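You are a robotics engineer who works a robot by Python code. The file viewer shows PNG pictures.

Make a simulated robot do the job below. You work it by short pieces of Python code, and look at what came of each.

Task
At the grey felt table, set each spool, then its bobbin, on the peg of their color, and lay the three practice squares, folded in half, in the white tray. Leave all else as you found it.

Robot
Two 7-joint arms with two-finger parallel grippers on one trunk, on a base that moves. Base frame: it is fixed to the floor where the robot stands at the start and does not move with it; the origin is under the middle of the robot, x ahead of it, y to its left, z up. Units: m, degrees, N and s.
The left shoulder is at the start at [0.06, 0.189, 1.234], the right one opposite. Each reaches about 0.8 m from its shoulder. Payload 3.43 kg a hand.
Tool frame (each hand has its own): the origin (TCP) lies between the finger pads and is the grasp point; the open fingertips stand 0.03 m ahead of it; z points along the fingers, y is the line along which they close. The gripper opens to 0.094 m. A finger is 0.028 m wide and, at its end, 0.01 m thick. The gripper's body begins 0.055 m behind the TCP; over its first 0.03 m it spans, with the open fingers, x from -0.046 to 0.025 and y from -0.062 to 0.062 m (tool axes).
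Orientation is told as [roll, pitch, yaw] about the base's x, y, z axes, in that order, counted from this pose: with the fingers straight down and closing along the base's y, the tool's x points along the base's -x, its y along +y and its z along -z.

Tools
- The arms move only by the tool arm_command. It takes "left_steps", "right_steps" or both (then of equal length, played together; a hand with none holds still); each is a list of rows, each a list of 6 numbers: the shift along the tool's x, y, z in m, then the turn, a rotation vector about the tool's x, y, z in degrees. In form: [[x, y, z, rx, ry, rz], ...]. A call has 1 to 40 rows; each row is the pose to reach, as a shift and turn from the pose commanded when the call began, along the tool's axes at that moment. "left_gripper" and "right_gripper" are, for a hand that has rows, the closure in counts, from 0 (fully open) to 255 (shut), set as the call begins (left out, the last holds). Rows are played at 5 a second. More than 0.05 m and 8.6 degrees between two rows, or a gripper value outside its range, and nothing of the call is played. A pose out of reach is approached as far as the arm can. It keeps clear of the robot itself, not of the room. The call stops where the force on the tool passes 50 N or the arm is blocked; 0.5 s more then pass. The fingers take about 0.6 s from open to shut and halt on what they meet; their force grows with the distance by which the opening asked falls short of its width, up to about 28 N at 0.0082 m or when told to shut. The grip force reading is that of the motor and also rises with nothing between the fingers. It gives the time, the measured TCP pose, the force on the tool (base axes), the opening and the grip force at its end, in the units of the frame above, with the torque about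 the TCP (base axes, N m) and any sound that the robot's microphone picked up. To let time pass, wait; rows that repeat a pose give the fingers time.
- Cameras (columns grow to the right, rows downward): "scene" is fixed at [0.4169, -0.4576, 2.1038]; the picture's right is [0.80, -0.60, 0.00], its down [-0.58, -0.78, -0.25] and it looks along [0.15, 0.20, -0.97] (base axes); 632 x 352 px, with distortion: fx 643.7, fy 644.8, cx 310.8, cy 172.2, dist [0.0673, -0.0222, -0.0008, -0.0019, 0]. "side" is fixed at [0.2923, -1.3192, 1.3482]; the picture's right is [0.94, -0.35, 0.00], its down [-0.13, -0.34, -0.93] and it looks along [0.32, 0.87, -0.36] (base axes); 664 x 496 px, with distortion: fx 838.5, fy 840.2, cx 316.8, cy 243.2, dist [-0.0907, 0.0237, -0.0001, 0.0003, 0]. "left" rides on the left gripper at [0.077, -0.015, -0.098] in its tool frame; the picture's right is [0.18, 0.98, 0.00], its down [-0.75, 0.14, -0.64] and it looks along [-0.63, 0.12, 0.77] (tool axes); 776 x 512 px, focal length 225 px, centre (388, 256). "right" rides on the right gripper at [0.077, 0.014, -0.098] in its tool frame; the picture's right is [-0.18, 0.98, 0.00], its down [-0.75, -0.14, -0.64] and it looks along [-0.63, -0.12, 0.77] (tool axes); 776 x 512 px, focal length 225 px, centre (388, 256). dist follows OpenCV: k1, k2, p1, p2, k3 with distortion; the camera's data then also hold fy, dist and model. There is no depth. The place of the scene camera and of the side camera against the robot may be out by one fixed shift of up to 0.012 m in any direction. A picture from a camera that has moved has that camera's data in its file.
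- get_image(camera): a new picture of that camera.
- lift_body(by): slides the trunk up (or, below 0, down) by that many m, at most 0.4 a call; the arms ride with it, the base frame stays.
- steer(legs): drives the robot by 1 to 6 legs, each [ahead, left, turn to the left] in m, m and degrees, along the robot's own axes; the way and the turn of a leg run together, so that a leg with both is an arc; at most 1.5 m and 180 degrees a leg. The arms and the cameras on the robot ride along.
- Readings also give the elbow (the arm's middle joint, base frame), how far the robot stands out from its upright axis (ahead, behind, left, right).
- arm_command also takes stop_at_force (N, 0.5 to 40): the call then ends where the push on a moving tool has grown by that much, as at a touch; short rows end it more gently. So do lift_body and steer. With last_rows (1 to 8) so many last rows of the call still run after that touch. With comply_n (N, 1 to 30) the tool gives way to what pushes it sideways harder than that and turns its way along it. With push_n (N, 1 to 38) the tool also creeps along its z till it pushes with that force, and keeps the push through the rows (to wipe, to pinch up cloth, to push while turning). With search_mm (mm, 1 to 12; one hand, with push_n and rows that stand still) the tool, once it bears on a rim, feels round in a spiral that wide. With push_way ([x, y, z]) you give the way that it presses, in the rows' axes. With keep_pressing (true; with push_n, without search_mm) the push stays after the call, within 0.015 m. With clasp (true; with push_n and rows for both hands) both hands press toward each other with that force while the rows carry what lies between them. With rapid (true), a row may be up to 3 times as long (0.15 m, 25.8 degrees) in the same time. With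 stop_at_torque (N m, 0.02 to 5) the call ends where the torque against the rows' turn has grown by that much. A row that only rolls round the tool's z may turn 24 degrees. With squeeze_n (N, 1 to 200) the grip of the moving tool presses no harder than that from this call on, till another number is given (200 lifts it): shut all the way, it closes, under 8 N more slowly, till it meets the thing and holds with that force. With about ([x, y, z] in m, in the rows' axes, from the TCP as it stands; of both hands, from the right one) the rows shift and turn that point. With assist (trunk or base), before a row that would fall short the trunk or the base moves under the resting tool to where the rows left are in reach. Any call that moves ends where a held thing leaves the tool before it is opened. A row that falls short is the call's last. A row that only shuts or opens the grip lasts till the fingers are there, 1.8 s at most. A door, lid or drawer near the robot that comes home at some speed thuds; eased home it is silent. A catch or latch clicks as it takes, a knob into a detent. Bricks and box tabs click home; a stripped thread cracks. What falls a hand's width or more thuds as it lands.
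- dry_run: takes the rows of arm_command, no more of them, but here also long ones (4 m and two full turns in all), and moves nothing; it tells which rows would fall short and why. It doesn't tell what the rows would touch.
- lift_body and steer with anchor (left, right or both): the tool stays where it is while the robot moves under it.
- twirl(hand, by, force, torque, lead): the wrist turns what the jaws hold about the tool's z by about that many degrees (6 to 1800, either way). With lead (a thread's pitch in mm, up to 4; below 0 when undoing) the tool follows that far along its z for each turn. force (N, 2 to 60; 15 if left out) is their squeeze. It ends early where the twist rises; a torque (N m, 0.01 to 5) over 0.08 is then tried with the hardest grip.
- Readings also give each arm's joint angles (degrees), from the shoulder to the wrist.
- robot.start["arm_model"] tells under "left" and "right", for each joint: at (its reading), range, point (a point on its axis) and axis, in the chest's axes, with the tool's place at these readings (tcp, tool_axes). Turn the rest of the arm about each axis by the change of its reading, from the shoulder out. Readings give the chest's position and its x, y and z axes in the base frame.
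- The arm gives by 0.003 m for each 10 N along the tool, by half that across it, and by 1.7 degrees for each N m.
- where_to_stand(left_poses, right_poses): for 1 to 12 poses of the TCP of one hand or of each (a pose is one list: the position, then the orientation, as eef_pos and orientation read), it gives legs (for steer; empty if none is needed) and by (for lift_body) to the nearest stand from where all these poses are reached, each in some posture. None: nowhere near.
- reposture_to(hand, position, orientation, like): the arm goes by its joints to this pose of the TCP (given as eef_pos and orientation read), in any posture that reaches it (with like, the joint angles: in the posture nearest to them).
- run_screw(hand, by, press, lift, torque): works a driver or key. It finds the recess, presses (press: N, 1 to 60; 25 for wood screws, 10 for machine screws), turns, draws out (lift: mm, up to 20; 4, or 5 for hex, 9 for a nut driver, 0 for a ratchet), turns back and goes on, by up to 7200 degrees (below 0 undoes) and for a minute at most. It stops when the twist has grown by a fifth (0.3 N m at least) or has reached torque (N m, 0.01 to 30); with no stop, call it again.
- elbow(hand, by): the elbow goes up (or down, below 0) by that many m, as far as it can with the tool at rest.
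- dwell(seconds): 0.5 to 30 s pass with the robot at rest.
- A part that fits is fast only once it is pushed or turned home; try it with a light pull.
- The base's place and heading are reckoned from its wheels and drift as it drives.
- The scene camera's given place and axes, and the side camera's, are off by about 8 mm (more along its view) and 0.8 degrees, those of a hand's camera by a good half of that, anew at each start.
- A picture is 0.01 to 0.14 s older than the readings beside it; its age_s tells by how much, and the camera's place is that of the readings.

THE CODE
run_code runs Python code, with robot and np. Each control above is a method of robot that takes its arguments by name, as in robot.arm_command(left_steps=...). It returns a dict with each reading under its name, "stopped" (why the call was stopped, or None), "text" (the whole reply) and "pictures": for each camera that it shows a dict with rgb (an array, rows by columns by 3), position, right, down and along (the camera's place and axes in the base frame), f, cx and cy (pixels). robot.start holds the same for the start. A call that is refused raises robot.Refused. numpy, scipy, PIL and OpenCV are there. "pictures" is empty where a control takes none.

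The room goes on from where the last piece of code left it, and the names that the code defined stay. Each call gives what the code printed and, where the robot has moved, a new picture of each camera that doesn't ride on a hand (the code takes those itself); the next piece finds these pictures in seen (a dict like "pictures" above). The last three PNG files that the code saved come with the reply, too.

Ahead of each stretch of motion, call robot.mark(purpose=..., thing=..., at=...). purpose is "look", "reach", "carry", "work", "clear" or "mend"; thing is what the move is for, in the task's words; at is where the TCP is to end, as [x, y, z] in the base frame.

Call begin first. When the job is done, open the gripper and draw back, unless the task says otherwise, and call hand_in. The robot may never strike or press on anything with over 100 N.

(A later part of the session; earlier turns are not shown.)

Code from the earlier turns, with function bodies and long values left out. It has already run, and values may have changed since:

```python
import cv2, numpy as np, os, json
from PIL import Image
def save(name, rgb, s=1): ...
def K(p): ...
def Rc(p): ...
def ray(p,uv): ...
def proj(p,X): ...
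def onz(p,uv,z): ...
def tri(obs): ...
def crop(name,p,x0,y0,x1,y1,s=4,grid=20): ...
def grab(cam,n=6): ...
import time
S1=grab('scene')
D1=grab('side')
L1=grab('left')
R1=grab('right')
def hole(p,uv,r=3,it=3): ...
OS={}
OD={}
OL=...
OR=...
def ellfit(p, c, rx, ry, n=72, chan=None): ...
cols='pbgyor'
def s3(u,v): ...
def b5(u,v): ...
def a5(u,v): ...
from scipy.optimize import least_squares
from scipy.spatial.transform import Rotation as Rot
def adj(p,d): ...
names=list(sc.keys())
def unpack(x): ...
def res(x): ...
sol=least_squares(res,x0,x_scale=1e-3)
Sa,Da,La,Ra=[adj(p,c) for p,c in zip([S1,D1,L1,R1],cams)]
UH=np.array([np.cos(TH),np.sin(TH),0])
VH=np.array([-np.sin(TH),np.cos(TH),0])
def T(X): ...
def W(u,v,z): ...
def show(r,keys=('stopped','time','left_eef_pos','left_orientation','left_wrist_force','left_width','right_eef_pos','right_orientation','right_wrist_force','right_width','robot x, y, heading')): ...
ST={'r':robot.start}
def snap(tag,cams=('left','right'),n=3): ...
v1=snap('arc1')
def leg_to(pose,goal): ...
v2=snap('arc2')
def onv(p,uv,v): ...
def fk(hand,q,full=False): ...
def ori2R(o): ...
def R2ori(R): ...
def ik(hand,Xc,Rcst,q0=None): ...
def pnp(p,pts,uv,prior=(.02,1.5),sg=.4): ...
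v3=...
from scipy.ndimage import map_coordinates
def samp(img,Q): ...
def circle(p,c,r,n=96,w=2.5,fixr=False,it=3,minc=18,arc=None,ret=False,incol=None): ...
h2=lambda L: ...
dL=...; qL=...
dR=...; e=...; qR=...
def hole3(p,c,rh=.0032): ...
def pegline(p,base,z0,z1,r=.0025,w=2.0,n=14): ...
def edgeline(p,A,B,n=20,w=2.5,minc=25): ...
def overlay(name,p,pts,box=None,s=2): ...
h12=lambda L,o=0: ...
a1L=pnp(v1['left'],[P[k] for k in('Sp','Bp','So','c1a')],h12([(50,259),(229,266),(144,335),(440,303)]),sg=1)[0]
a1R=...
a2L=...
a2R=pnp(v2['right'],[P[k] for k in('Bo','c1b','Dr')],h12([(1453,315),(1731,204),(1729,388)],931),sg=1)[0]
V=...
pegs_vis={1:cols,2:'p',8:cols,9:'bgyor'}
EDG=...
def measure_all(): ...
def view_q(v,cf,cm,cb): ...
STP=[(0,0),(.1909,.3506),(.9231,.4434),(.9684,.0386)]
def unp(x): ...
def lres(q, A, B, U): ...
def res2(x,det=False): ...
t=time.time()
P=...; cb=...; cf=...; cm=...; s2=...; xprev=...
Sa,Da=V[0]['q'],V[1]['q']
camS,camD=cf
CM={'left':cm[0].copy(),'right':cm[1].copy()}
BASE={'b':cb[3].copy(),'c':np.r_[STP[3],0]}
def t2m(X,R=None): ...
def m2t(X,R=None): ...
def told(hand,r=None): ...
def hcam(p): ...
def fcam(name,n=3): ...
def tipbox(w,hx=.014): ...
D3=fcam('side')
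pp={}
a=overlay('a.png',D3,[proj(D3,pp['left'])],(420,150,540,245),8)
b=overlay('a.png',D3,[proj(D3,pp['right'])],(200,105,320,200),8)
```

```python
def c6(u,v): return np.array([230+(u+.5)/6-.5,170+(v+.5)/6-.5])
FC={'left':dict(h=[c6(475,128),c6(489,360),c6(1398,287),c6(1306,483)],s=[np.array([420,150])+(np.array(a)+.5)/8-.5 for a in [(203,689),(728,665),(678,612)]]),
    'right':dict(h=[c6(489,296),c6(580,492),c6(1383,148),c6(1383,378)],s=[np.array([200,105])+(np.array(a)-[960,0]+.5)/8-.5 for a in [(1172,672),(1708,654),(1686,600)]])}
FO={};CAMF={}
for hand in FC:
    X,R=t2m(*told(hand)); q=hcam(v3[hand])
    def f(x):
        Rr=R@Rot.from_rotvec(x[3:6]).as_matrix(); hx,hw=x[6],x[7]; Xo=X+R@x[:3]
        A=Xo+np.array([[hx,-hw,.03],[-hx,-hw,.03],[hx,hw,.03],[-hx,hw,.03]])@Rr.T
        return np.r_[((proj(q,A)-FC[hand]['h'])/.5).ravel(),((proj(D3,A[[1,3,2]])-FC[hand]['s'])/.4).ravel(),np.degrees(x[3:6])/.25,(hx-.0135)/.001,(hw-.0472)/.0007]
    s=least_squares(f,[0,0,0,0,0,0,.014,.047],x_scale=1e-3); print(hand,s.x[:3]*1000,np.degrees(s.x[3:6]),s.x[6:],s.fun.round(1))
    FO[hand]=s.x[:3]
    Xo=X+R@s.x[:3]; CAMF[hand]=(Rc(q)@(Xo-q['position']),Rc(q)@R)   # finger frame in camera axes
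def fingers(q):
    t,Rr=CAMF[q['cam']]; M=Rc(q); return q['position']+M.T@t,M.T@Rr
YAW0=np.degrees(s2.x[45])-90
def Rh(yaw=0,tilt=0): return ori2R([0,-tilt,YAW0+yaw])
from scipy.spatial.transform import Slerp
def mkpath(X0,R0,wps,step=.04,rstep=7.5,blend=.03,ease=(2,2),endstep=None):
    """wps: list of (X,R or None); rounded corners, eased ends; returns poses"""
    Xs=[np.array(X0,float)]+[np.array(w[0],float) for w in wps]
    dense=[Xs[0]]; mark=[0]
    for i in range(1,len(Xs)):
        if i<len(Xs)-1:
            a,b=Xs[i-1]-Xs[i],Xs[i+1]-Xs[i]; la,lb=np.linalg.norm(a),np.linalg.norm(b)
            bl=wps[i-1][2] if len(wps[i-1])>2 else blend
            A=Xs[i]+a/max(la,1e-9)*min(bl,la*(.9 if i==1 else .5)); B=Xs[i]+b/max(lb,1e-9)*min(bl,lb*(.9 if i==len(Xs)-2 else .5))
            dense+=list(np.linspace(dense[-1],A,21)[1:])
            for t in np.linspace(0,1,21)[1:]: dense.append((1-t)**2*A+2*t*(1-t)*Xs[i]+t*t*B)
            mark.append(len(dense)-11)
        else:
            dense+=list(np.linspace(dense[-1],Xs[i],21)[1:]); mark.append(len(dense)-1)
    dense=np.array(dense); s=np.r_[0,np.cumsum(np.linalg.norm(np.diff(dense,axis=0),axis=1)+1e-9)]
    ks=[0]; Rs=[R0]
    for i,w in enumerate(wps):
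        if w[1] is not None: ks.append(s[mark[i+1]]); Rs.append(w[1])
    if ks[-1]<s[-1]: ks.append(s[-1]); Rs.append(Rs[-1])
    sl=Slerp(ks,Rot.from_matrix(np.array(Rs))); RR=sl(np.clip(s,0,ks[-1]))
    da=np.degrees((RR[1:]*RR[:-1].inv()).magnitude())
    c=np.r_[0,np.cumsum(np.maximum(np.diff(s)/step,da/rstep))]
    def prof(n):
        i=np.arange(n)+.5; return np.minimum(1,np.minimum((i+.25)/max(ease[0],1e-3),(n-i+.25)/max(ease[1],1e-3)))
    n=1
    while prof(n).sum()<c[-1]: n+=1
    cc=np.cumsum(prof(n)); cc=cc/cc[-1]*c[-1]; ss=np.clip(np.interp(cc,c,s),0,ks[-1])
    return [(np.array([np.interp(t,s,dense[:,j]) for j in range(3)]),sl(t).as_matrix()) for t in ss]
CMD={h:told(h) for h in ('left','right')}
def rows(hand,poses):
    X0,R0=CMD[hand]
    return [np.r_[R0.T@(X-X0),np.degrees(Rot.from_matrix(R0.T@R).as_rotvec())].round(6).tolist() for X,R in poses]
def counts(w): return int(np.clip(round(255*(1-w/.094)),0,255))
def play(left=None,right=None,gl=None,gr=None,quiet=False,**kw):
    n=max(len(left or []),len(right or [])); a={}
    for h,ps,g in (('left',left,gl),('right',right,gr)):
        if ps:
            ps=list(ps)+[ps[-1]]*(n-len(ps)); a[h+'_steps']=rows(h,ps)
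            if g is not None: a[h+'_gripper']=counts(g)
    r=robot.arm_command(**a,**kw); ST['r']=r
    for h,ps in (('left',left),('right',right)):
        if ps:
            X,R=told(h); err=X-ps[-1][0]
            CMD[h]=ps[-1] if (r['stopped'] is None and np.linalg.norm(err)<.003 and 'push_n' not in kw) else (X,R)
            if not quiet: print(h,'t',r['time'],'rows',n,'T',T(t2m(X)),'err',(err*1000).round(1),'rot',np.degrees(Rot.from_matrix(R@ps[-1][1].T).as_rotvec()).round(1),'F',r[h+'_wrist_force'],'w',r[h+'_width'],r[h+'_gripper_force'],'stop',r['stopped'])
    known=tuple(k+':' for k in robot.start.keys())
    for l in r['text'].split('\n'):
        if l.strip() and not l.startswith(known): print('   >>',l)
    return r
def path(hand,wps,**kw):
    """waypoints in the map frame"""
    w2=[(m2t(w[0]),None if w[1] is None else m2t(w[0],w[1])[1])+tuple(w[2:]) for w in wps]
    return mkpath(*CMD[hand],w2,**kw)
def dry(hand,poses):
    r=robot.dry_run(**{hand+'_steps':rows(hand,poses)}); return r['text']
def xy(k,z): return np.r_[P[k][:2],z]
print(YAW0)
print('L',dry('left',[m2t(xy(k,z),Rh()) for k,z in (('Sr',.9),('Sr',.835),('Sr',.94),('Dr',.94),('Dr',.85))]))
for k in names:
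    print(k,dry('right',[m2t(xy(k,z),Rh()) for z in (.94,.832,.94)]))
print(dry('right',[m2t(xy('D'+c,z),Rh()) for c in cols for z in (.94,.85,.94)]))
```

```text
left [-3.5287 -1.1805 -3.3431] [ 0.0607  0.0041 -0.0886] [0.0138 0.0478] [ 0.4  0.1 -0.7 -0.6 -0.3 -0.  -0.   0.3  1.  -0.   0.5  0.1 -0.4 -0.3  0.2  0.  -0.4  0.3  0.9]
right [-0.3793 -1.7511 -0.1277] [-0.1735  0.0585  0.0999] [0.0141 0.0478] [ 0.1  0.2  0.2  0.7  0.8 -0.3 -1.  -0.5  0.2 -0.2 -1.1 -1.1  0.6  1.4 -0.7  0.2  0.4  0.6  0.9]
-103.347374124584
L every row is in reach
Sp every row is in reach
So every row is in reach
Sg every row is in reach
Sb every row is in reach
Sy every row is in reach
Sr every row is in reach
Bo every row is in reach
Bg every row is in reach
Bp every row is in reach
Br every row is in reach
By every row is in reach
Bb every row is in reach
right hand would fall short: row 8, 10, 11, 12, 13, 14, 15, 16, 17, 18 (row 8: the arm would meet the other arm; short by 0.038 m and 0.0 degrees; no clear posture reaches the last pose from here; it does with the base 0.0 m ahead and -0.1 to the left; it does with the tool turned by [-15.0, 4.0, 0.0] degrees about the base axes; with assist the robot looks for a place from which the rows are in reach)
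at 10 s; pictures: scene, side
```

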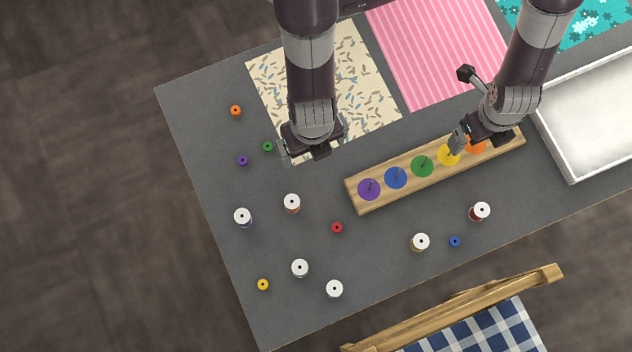

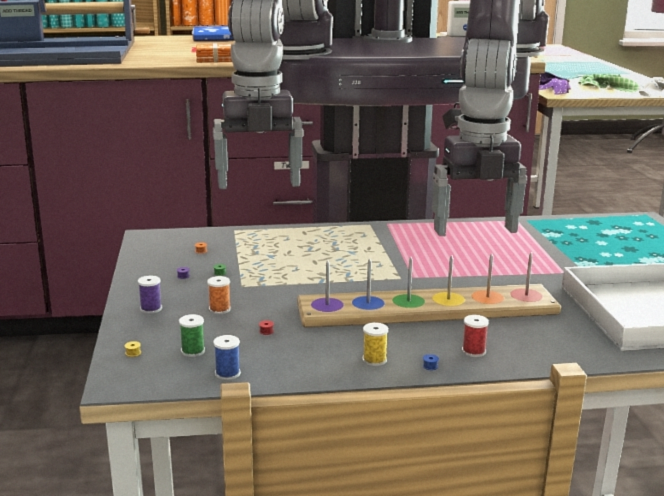

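```python
OFF={h:-(t2m(*told(h))[1]@FO[h]) for h in FO}   # add to a wanted finger-frame place to get the told TCP (map frame)
print(OFF)
tl=xy('Sr',.892)+OFF['left']; tr=xy('Br',.862)+OFF['right']
pl=path('left',[(np.r_[tl[:2],.945],Rh()),(tl,None)],blend=.05)
pr=path('right',[(np.r_[tr[:2],.93],Rh()),(tr,None)],blend=.06)
robot.mark(purpose='reach',thing='red spool and red bobbin',at=m2t(tl).round(3).tolist())
r=play(left=pl,right=pr,gl=.046,gr=.034)
v4=snap('hover1')
save('a.png',v4['left']['rgb'][:400],2); save('b.png',v4['right']['rgb'][:400],2)
```

```text
{'left': array([ 0.0019,  0.0032, -0.0033]), 'right': array([ 0.0018, -0.    , -0.0001])}
left t 12.9 rows 7 T [ 0.5037 -0.5127  0.8896] err [1.3 0.6 0.9] rot [-0.  -0.1  0.2] F [-0.1, -0.3, 0.4] w 0.046 0.1 stop None
right t 12.9 rows 7 T [ 0.2321 -0.4294  0.8626] err [0.3 0.6 0.7] rot [ 0.2 -0.  -0.1] F [0.3, -0.2, -0.3] w 0.0341 0.1 stop None
   >> left joints allow a turn about the tool's z of: [190.0, -150.0]
   >> right joints allow a turn about the tool's z of: [180.0, -160.0]
at 13 s; pictures: scene, side, a.png, b.png
```

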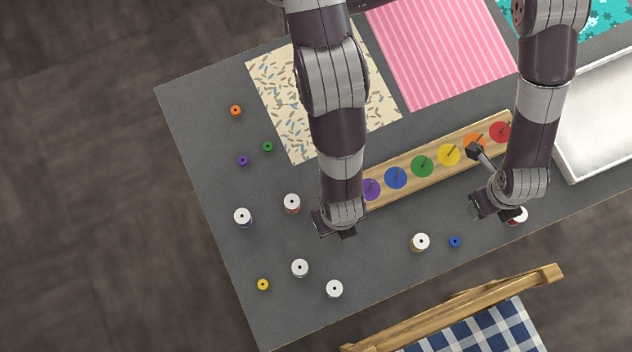

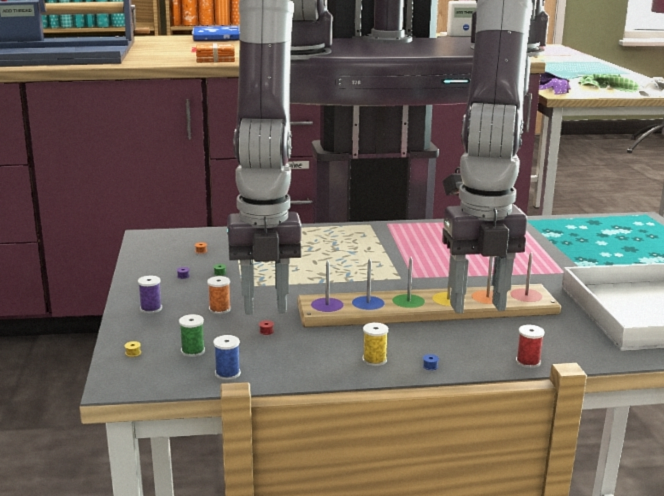

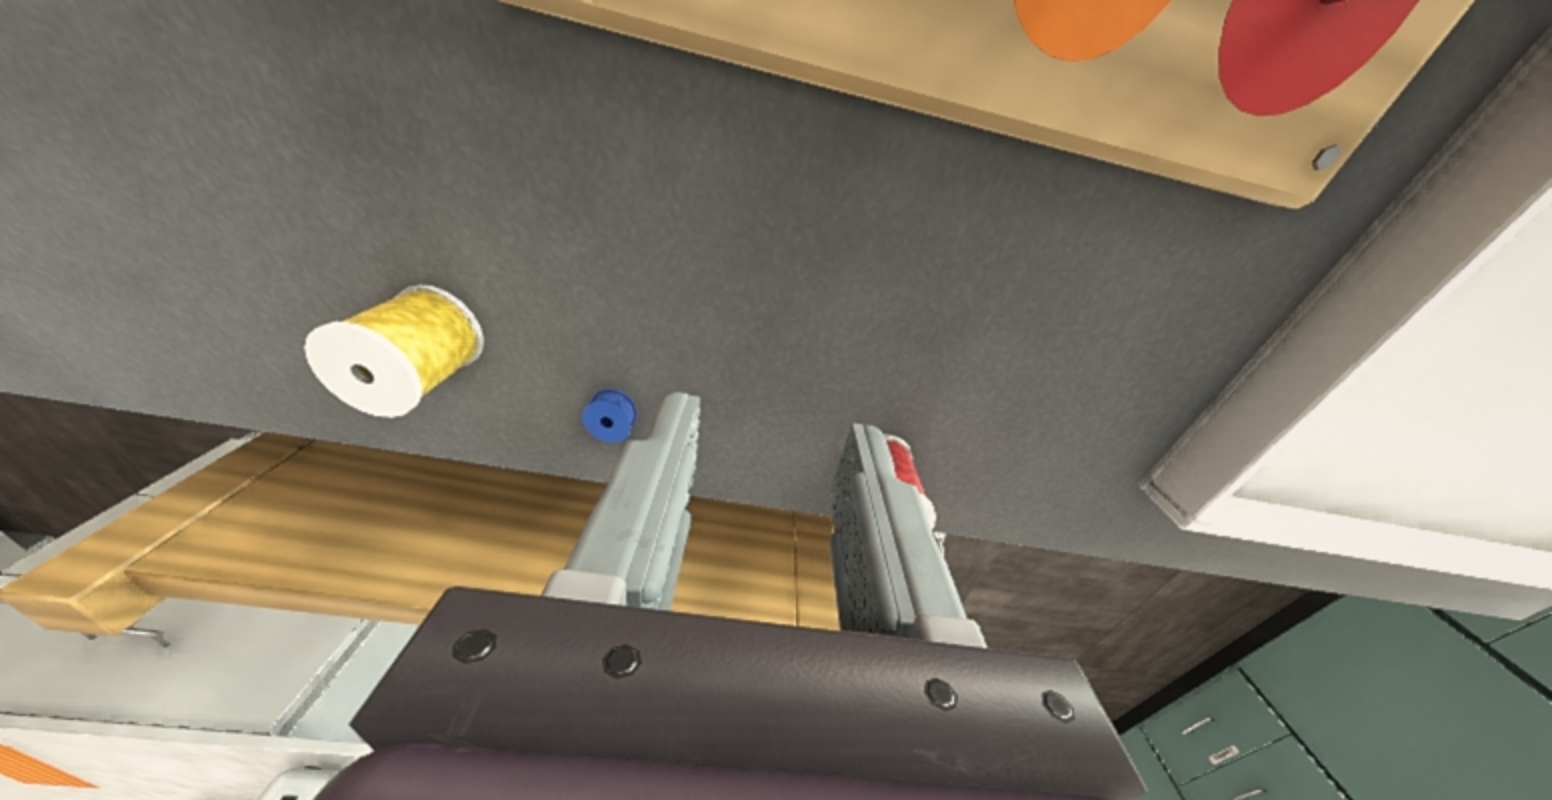

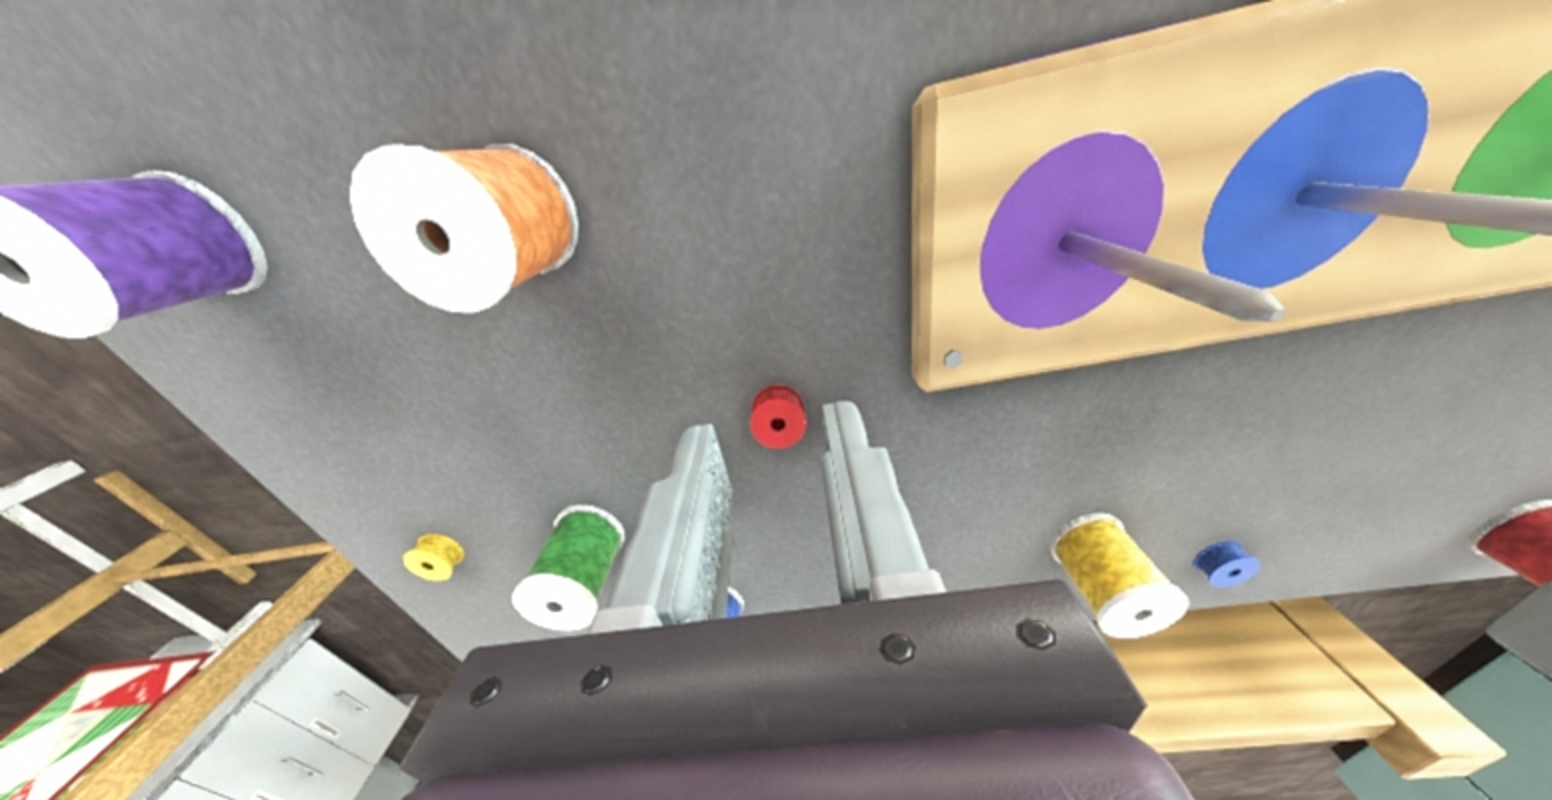

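```python
D4=fcam('side'); S4=fcam('scene')
u=hole(D4,(530,330),3); print(u); Xn=onz(D4,u,P['Sr'][2]); print('Sr new',T(Xn),'old',T(P['Sr']))
for k in names:
    u=hole3(D4,P[k]); u2=hole3(S4,P[k])
    print(k,None if u is None else (u-proj(D4,P[k])).round(2),None if u2 is None else (u2-proj(S4,P[k])).round(2))
crop('a.png',D4,400,220,640,380,7); crop('b.png',S4,440,130,600,260,8)
def solvecam(p,keys=(),discs='',pegs='',edges=(),q0=None,it=2,verbose=True,prior=(.004,.3),zpeg=(.826,.876)):
    qp=hcam(p); q=q0 or qp
    for _ in range(it):
        pts=[];uv=[];ce=[];pg=[];eg=[];used=[]
        for k in keys:
            u=hole3(q,P[k]) if (P[k]-q['position'])@q['along']>.03 else None
            if u is not None and np.linalg.norm(u-proj(q,P[k]))<8: pts.append(P[k]);uv.append(u);used.append(k)
        for c in discs:
            o=circle(q,P['D'+c],.0235,fixr=True,ret=True,w=4,it=4)
            if o and o[2]>.2: ce.append((P['D'+c],o[3])); used.append('D%s%.1f'%(c,o[2]))
        for c in pegs:
            o=pegline(q,P['D'+c],*zpeg)
            if len(o)>4: pg.append((P['D'+c],np.array([t[1] for t in o]))); used.append('p%s%d'%(c,len(o)))
        for k in edges:
            A,B=P[EDG[k][0]],P[EDG[k][1]]; o=edgeline(q,A,B,minc=90,n=30)
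            if len(o)>3: eg.append((A,B,np.array([t[1] for t in o]))); used.append(k)
        def f(d,det=False):
            qq=adj(qp,d); r=[d[:3]/prior[0],np.degrees(d[3:])/prior[1]]
            if pts: r.append(((np.atleast_2d(proj(qq,pts))-uv)/.15).ravel())
            for c,E in ce:
                X=onz(qq,E,c[2]); dep=(c-qq['position'])@qq['along']
                r.append((np.linalg.norm((X-c)[:,:2],axis=1)-.0235)/dep*225/.5)
            for c,E in pg: r.append(lres(qq,c,c+[0,0,.07],E)/1.)
            for A,B,E in eg: r.append(lres(qq,A,B,E)/.8)
            if det: return r
            return np.concatenate(r)
        s=least_squares(f,np.zeros(6),x_scale=1e-3,loss='soft_l1'); q=adj(qp,s.x)
    if verbose:
        rr=f(s.x,True); print(p['cam'],'dpos(u,v,z) mm',(np.array([s.x[:3]@UH,s.x[:3]@VH,s.x[2]])*1000).round(1),'drot',np.degrees([s.x[3:]@UH,s.x[3:]@VH,s.x[5]]).round(2),used,'rms',[round(float(np.sqrt((a**2).mean())),1) for a in rr[2:]])
    return q
qR=solvecam(v4['right'],keys=['So','Br','Sg','By','Sy','Bb'],discs='pbg',pegs='pb',it=3)
qL=solvecam(v4['left'],keys=['Sy','Bb'],discs='or',it=3)
for q in (qL,qR): X,R=fingers(q); print(T(X),R2ori(R))
```

```text
[531.1666 329.8707]
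Sr new [ 0.5642 -0.5539  0.8461] old [ 0.5015 -0.5172  0.8461]
Sp [-0.16  0.15] [0.04 0.01]
So [-0.03  0.  ] [ 0.04 -0.  ]
Sg [ 0.01 -0.06] [ 0.03 -0.03]
Sb [0.18 0.11] [ 0.03 -0.  ]
Sy [0.03 0.06] [-0.05  0.08]
Sr None None
Bo [-0.45 -1.13] [0.09 0.01]
Bg [-0.05 -0.18] [-0.06 -0.11]
Bp [0.04 0.06] [ 0.03 -0.09]
Br [ 0.01 -0.06] [1.73 1.15]
By [-0.1  -0.03] [0.01 0.02]
Bb [-0.04 -0.05] [ 0.03 -0.02]
right dpos(u,v,z) mm [-1.2  0.6  0.4] drot [ 0.06 -0.04 -0.02] ['So', 'Br', 'Sg', 'By', 'Sy', 'Bb', 'Dp0.9', 'Db0.8', 'Dg0.4', 'pp14', 'pb10'] rms [1.4, 0.4, 0.4, 0.6, 0.6, 0.5]
left dpos(u,v,z) mm [0.3 1.2 0.7] drot [-0.38 -0.09  0.03] ['Sy', 'Bb', 'Do0.3', 'Dr0.4'] rms [0.7, 0.3, 0.3]
[ 0.5027 -0.5152  0.8941] [   0.127    -0.4336 -103.1744]
[ 0.2293 -0.4291  0.8634] [  -0.062     0.2273 -103.4882]
at 13 s; pictures: a.png, b.png
```

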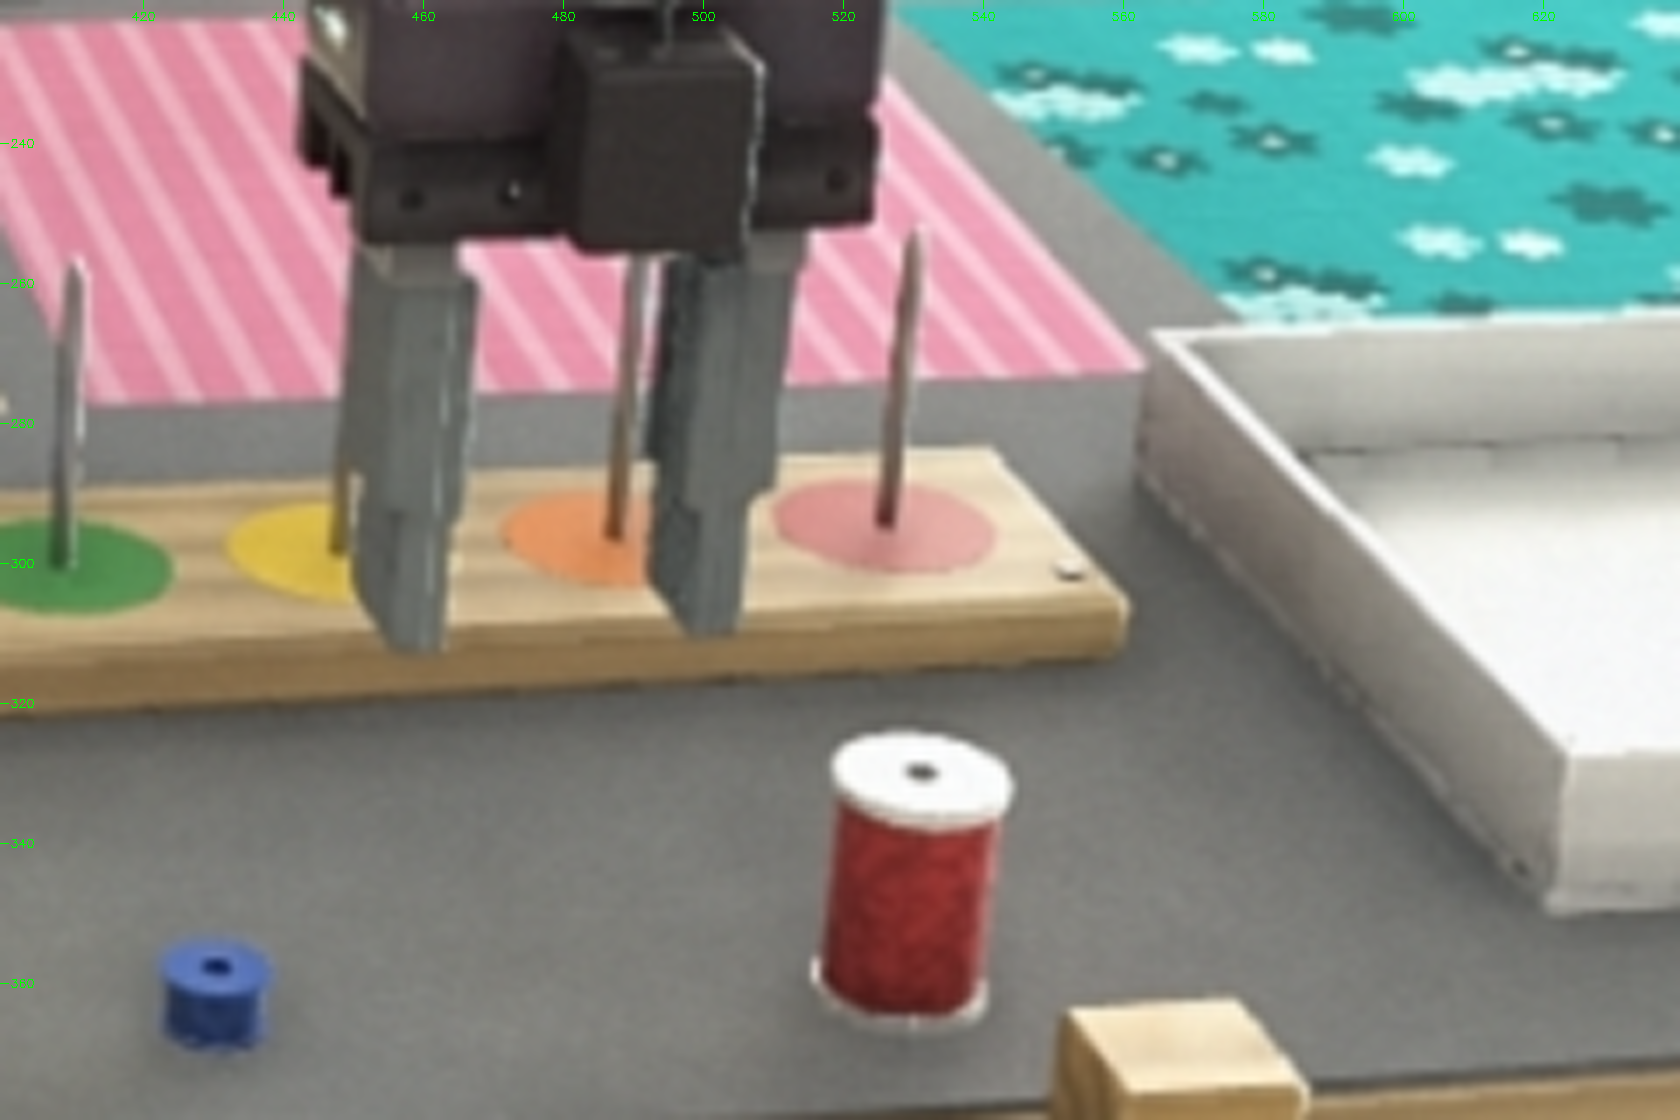

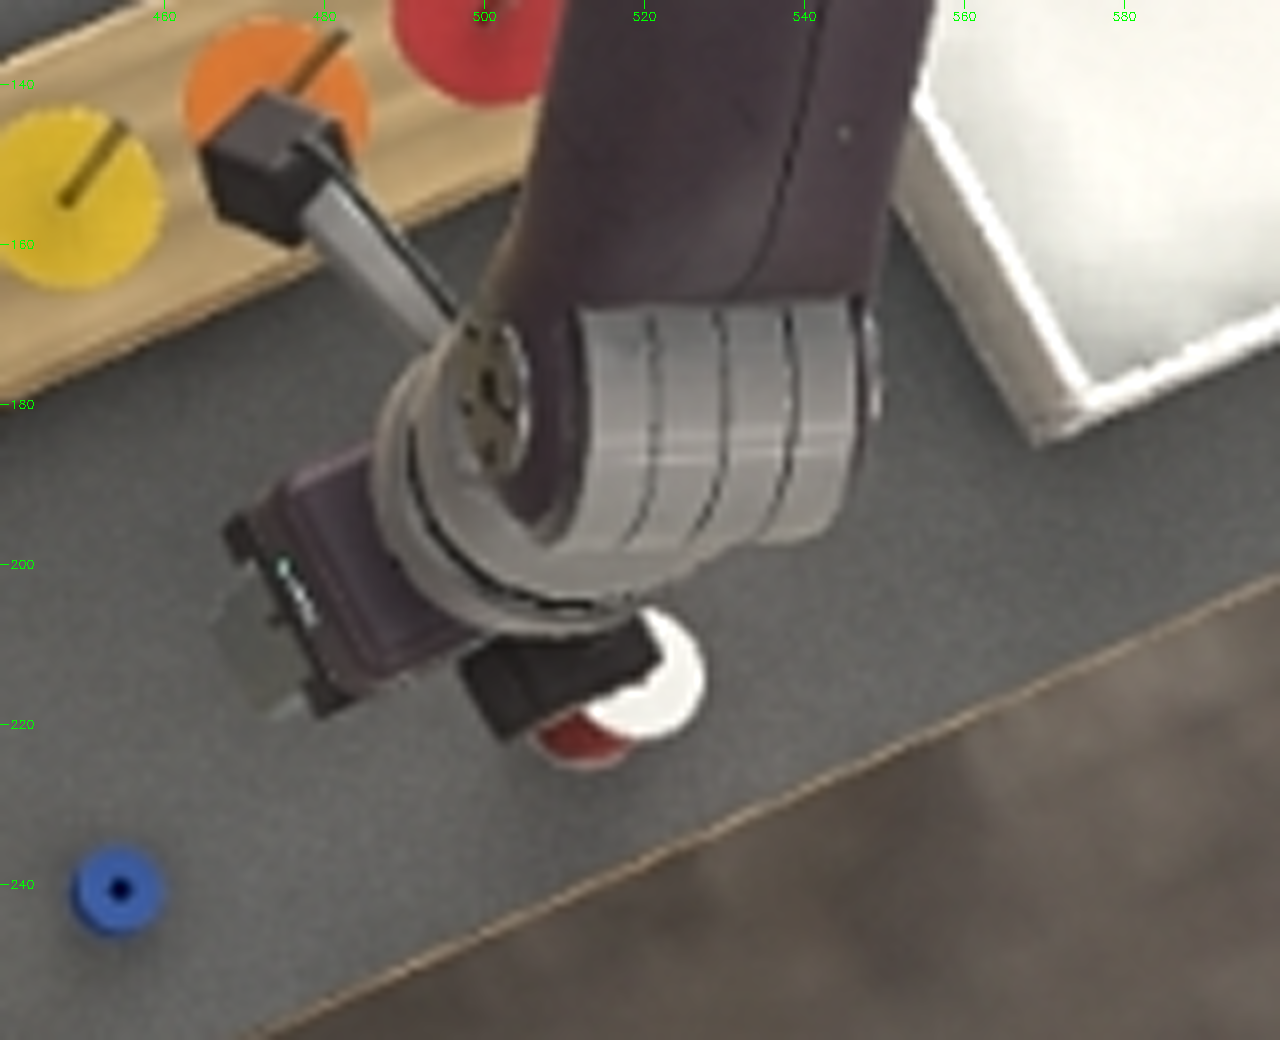

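```python
P['Sr']=Xn
def ring(c,r,n=36): a=np.linspace(0,2*np.pi,n,endpoint=False); return np.array(c)+r*np.c_[np.cos(a),np.sin(a),0*a]
D5=fcam('side',2); u=hole3(D5,P['Sr']); print('still there',u-proj(D5,P['Sr']))
o=circle(S4,P['Sr'],.016,arc=(-2.2,0.6),fixr=True); print('scene',T(o[0]),o[2])
def seen_off(hand,q):
    """told TCP (map frame) minus true finger frame, from a solved hand picture"""
    return t2m(told(hand,q['state'])[0])-fingers(q)[0]
OFF['left']=seen_off('left',qL); OFF['right']=seen_off('right',qR); print(OFF)
tl=xy('Sr',.892)+OFF['left']; tr=xy('Br',.8328)+OFF['right']
print(dry('left',[m2t(tl,Rh()),m2t(tl-[0,0,.05],Rh()),m2t(tl+[0,0,.05],Rh())]))
if np.linalg.norm(u-proj(D5,P['Sr']))<.5:
    robot.mark(purpose='reach',thing='red spool and red bobbin',at=m2t(tl).round(3).tolist())
    r=play(left=path('left',[(tl,Rh())],step=.03),right=path('right',[(tr,Rh())],step=.012))
    v5=snap('hover2')
    save('a.png',v5['left']['rgb'][:400],2); save('b.png',v5['right']['rgb'][:400],2)
    D5=fcam('side'); crop('c.png',D5,220,240,640,380,4)
```

```text
still there [0.0116 0.0072]
scene [ 0.5642 -0.5541  0.8461] 0.9791666666666666
{'left': array([ 0.0015,  0.0022, -0.0045]), 'right': array([ 0.0027, -0.001 , -0.0008])}
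every row is in reach
left t 14.1 rows 4 T [ 0.5663 -0.5513  0.8888] err [ 1.1 -0.2  1.3] rot [0.1 0.  0.2] F [0.0, 0.0, 1.0] w 0.046 0.0 stop None
right t 14.1 rows 4 T [ 0.2339 -0.4306  0.8329] err [0.8 0.  0.9] rot [ 0.2 -0.  -0.1] F [0.3, -0.3, 0.1] w 0.0341 0.0 stop None
   >> left joints allow a turn about the tool's z of: [180.0, -160.0]
   >> right joints allow a turn about the tool's z of: [180.0, -160.0]
at 14 s; pictures: scene, side, a.png, b.png, c.png
```

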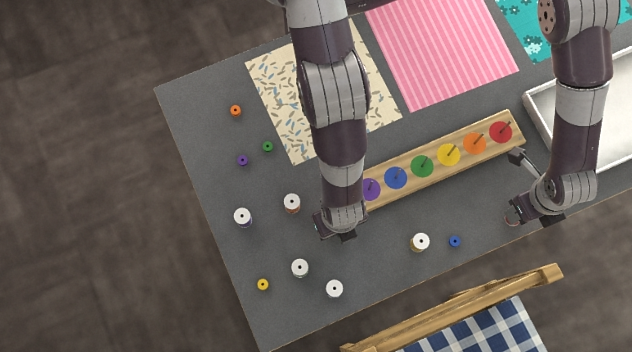

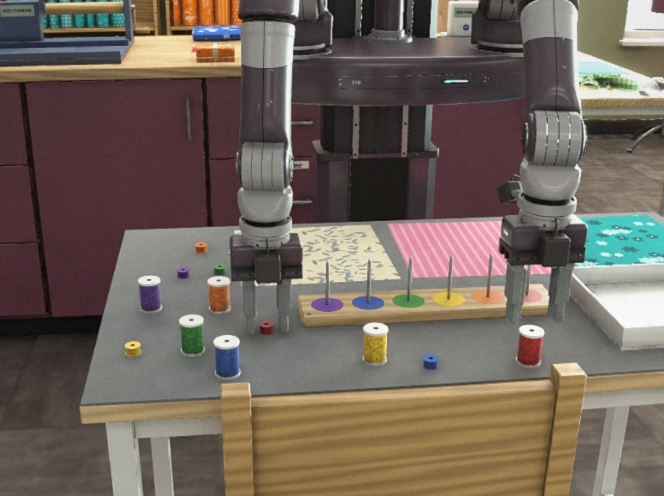

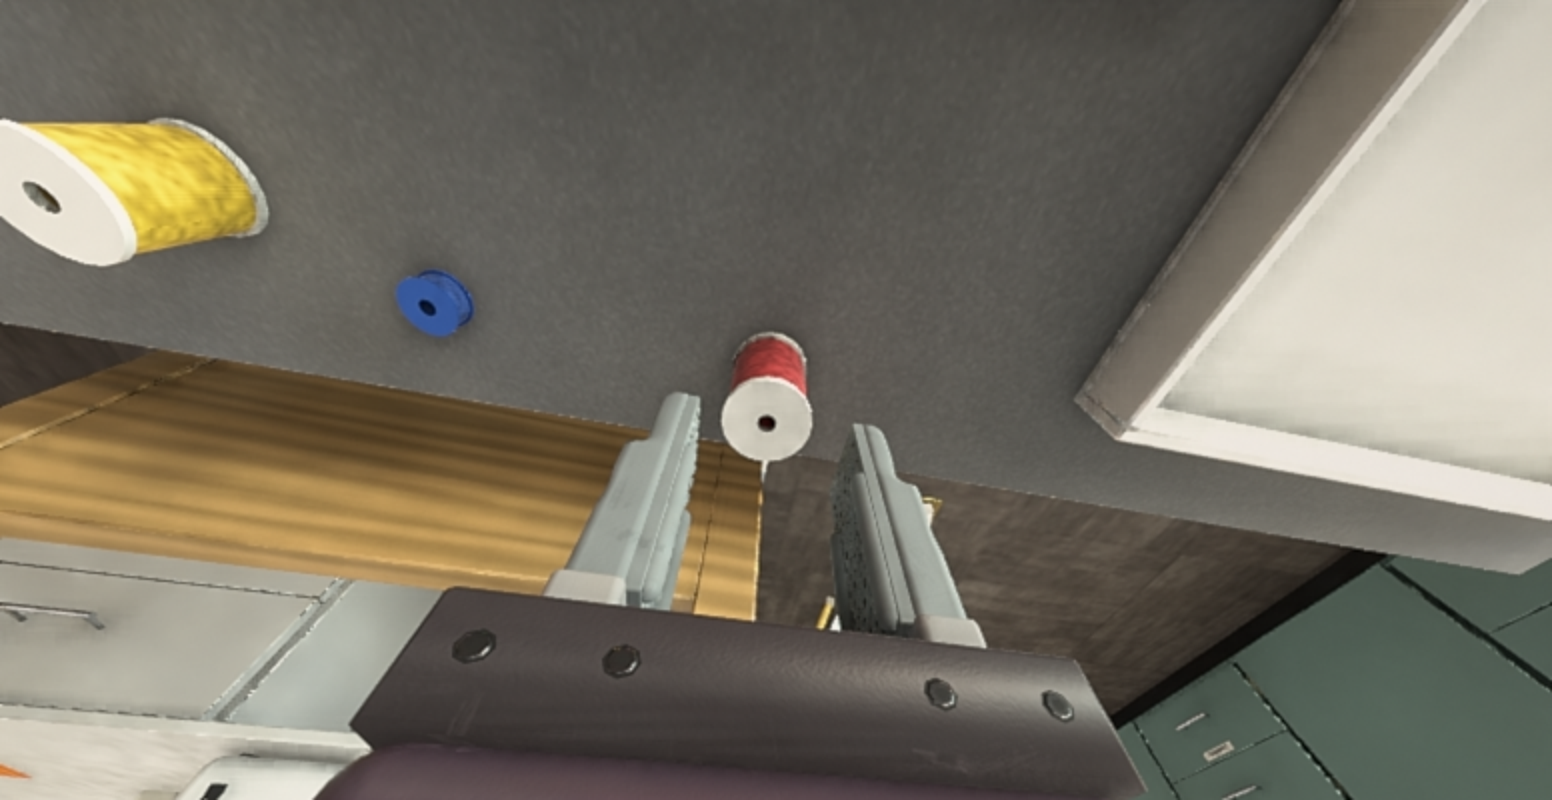

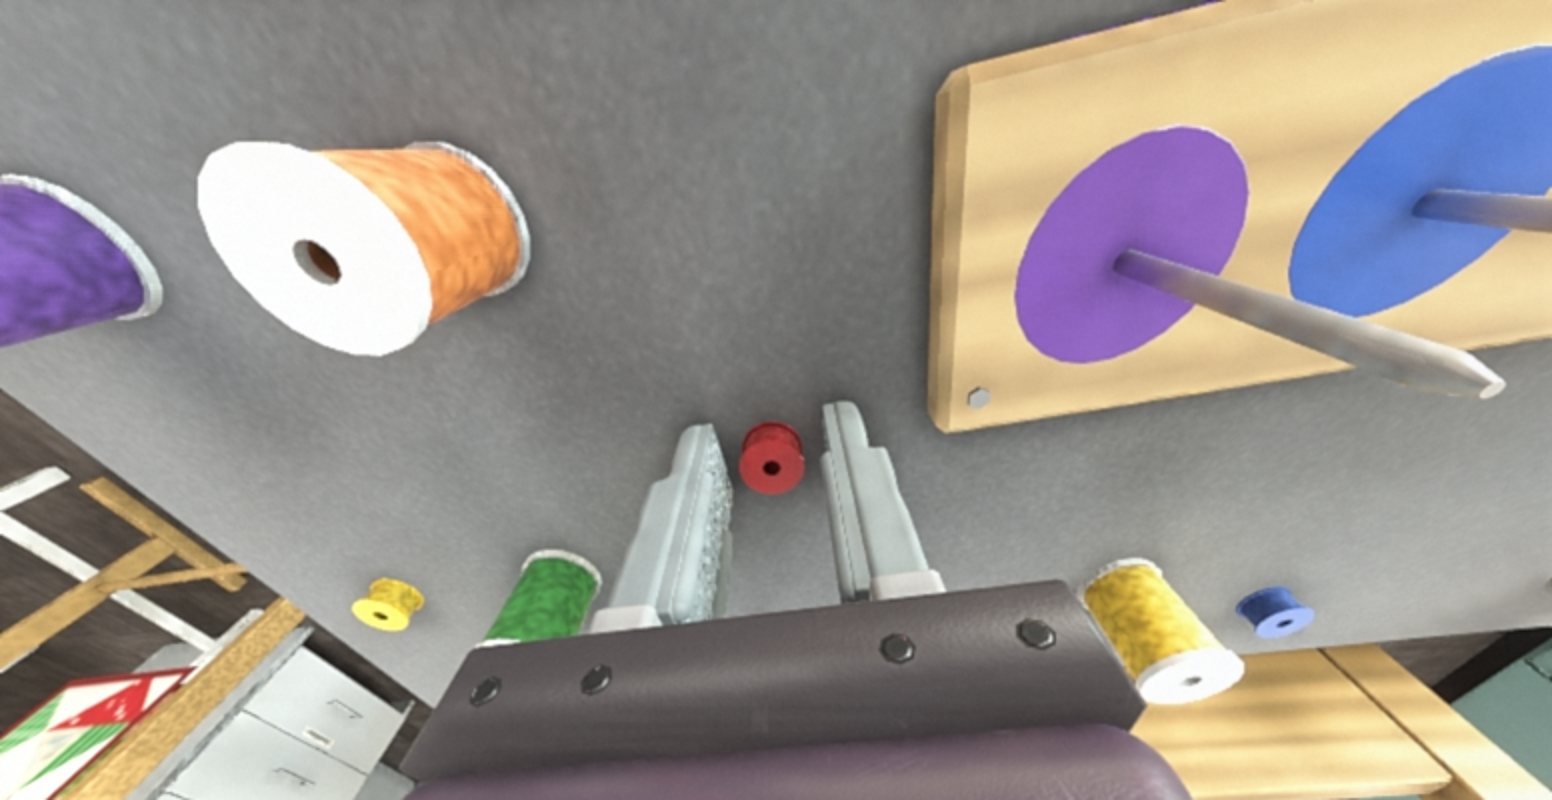

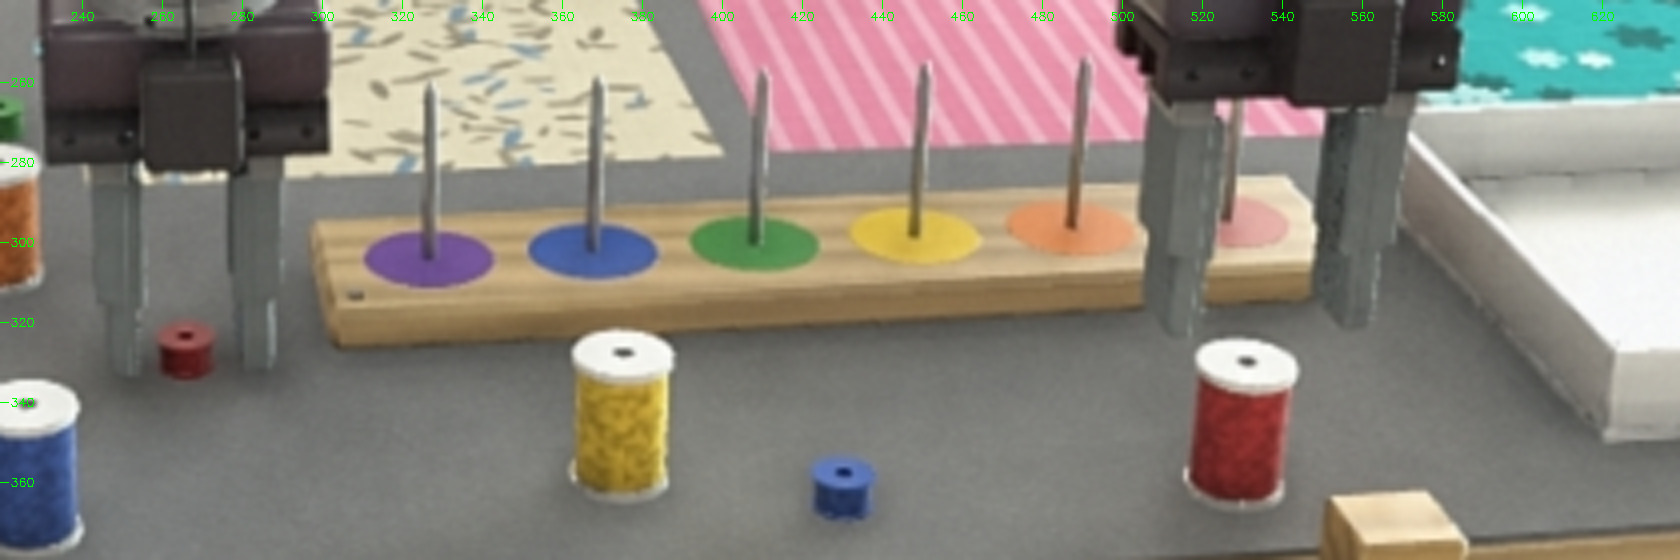

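```python
def hole4(p,c,rh=.0033,ret=False):
    """hole centre by its rim when it is large in the picture, else by centroid"""
    u=hole3(p,c,rh)
    if u is None: return None
    c=onz(p,u,c[2]); pr=np.linalg.norm(proj(p,ring(c,rh,12))-u,axis=1)
    if pr.min()<3: return (u,None) if ret else u
    g=p['rgb'].astype(float).max(2)[...,None].repeat(3,2); r=rh
    for it in range(3):
        a=np.linspace(0,2*np.pi,48,endpoint=False); U=proj(p,c+r*np.c_[np.cos(a),np.sin(a),0*a]); Tn=np.roll(U,-1,0)-np.roll(U,1,0)
        N=np.c_[Tn[:,1],-Tn[:,0]]; N/=np.linalg.norm(N,axis=1)[:,None]; N*=np.sign(((U-proj(p,c))*N).sum(1))[:,None]
        ts=np.arange(-1.8,2.21,.1); v=samp(g,U[:,None]+ts[None,:,None]*N[:,None])[...,0]
        lo=v[:,:3].mean(1); hi=v[:,-3:].mean(1); s=np.clip((v-lo[:,None])/(hi-lo+1e-6)[:,None],0,1)
        E=U+(ts[0]+(1-s).sum(1)*.1-.05)[:,None]*N; ok=hi-lo>15
        if ok.sum()<20: return (u,None) if ret else u
        X=onz(p,E[ok],c[2])[:,:2]
        so=least_squares(lambda x:(np.linalg.norm(X-x[:2],axis=1)-x[2])*1e3,[c[0],c[1],r],loss='cauchy',f_scale=.15,x_scale=1e-3); c[:2]=so.x[:2]; r=so.x[2]
    return (proj(p,c),r) if ret else proj(p,c)
_h3=hole3
src_solve=solvecam
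import types
solvecam=types.FunctionType(src_solve.__code__,{**globals(),'hole3':hole4},'solvecam',src_solve.__defaults__)
qR=solvecam(v5['right'],keys=['So','Br','By','Sy','Bb'],discs='pb',pegs='p',it=3)
qL=solvecam(v5['left'],keys=['Sy','Bb','Sr'],it=3)
for q,k in ((qL,'Sr'),(qR,'Br')):
    X,R=fingers(q); print(T(X),R2ori(R),'item in finger frame mm',(R.T@(P[k]-X)*1000).round(1),hole4(q,P[k],ret=True),circle(q,P[k],.016 if k[0]=='S' else .0104)[1:])
print(hole4(qR,P['So'],ret=True),circle(qR,P['So'],.016))
Xl,_=fingers(qL); Xr,_=fingers(qR)
def rel(hand,d): return (t2m(CMD[hand][0])+d)
dl=xy('Sr',.845)-Xl; dr=xy('Br',.8322)-Xr; print(dl,dr)
if np.abs(dl[:2]).max()<.004 and np.abs(dr).max()<.004:
    robot.mark(purpose='reach',thing='red spool and red bobbin',at=m2t(rel('left',dl)).round(3).tolist())
    r=play(left=path('left',[(rel('left',dl),None)],step=.02),right=[(CMD['right'][0]+dr,CMD['right'][1])])
    r=play(left=[CMD['left']],right=[CMD['right']],gl=0,gr=0,squeeze_n=10)
    v6=snap('grip1')
    crop('a.png',v6['left'],290,140,480,310,6); crop('b.png',v6['right'],310,170,470,300,7)
    D6=fcam('side'); crop('c.png',D6,220,240,640,380,4)
```

```text
right dpos(u,v,z) mm [-0.9  0.8  0.5] drot [ 0.09 -0.   -0.06] ['So', 'Br', 'By', 'Sy', 'Bb', 'Dp0.7', 'Db0.5', 'pp13'] rms [1.6, 0.5, 0.5, 0.7]
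left dpos(u,v,z) mm [ 2.1  1.7 -0.5] drot [-0.32  0.32 -0.2 ] ['Sy', 'Bb', 'Sr'] rms [0.9]
[ 0.5662 -0.5533  0.8919] [  -0.3596   -0.2971 -103.4031] item in finger frame mm [-0.3 -1.7 45.8] (array([382.9249, 211.3233]), np.float64(0.0031187999014609634)) (np.float64(0.01641331182013806), np.float64(0.5729166666666666))
[ 0.2312 -0.4298  0.8336] [  -0.1028    0.2849 -103.5361] item in finger frame mm [-0.7 -0.9 21.7] (array([385.4029, 233.646 ]), np.float64(0.0027109990476023443)) (np.float64(0.010420300002200148), np.float64(0.9166666666666666))
(array([158.1625, 130.9372]), np.float64(0.003380197882649709)) (array([ 0.5534, -0.2356,  0.8461]), np.float64(0.016006341312957847), np.float64(0.5833333333333334))
[-0.0021 -0.0001 -0.0469] [-0.0011 -0.0004 -0.0014]
left t 15.4 rows 4 T [ 0.5638 -0.551   0.842 ] err [0.8 0.7 1.4] rot [ 0.1 -0.1  0.2] F [-0.3, 0.1, 0.2] w 0.046 0.1 stop None
right t 15.4 rows 4 T [ 0.233  -0.4305  0.8318] err [1.  0.7 1.2] rot [ 0.2 -0.  -0.1] F [0.1, -0.1, -0.1] w 0.0341 0.1 stop None
   >> left joints allow a turn about the tool's z of: [180.0, -160.0]
   >> right joints allow a turn about the tool's z of: [180.0, -160.0]
left t 16.9 rows 1 T [ 0.5639 -0.5511  0.8417] err [0.9 0.6 1.1] rot [ 0.1 -0.2  0.2] F [0.1, -0.2, 0.5] w 0.0313 8.6 stop None
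right t 16.9 rows 1 T [ 0.2328 -0.4308  0.8315] err [0.8 0.4 0.9] rot [ 0.1  0.  -0.1] F [0.5, -0.1, -0.4] w 0.0198 8.1 stop None
   >> left_mean force: [0.1, 0.04, 0.48]
   >> right_mean force: [0.28, -0.18, -0.24]
   >> left joints allow a turn about the tool's z of: [180.0, -160.0]
   >> right joints allow a turn about the tool's z of: [180.0, -160.0]
at 17 s; pictures: scene, side, a.png, b.png, c.png
```

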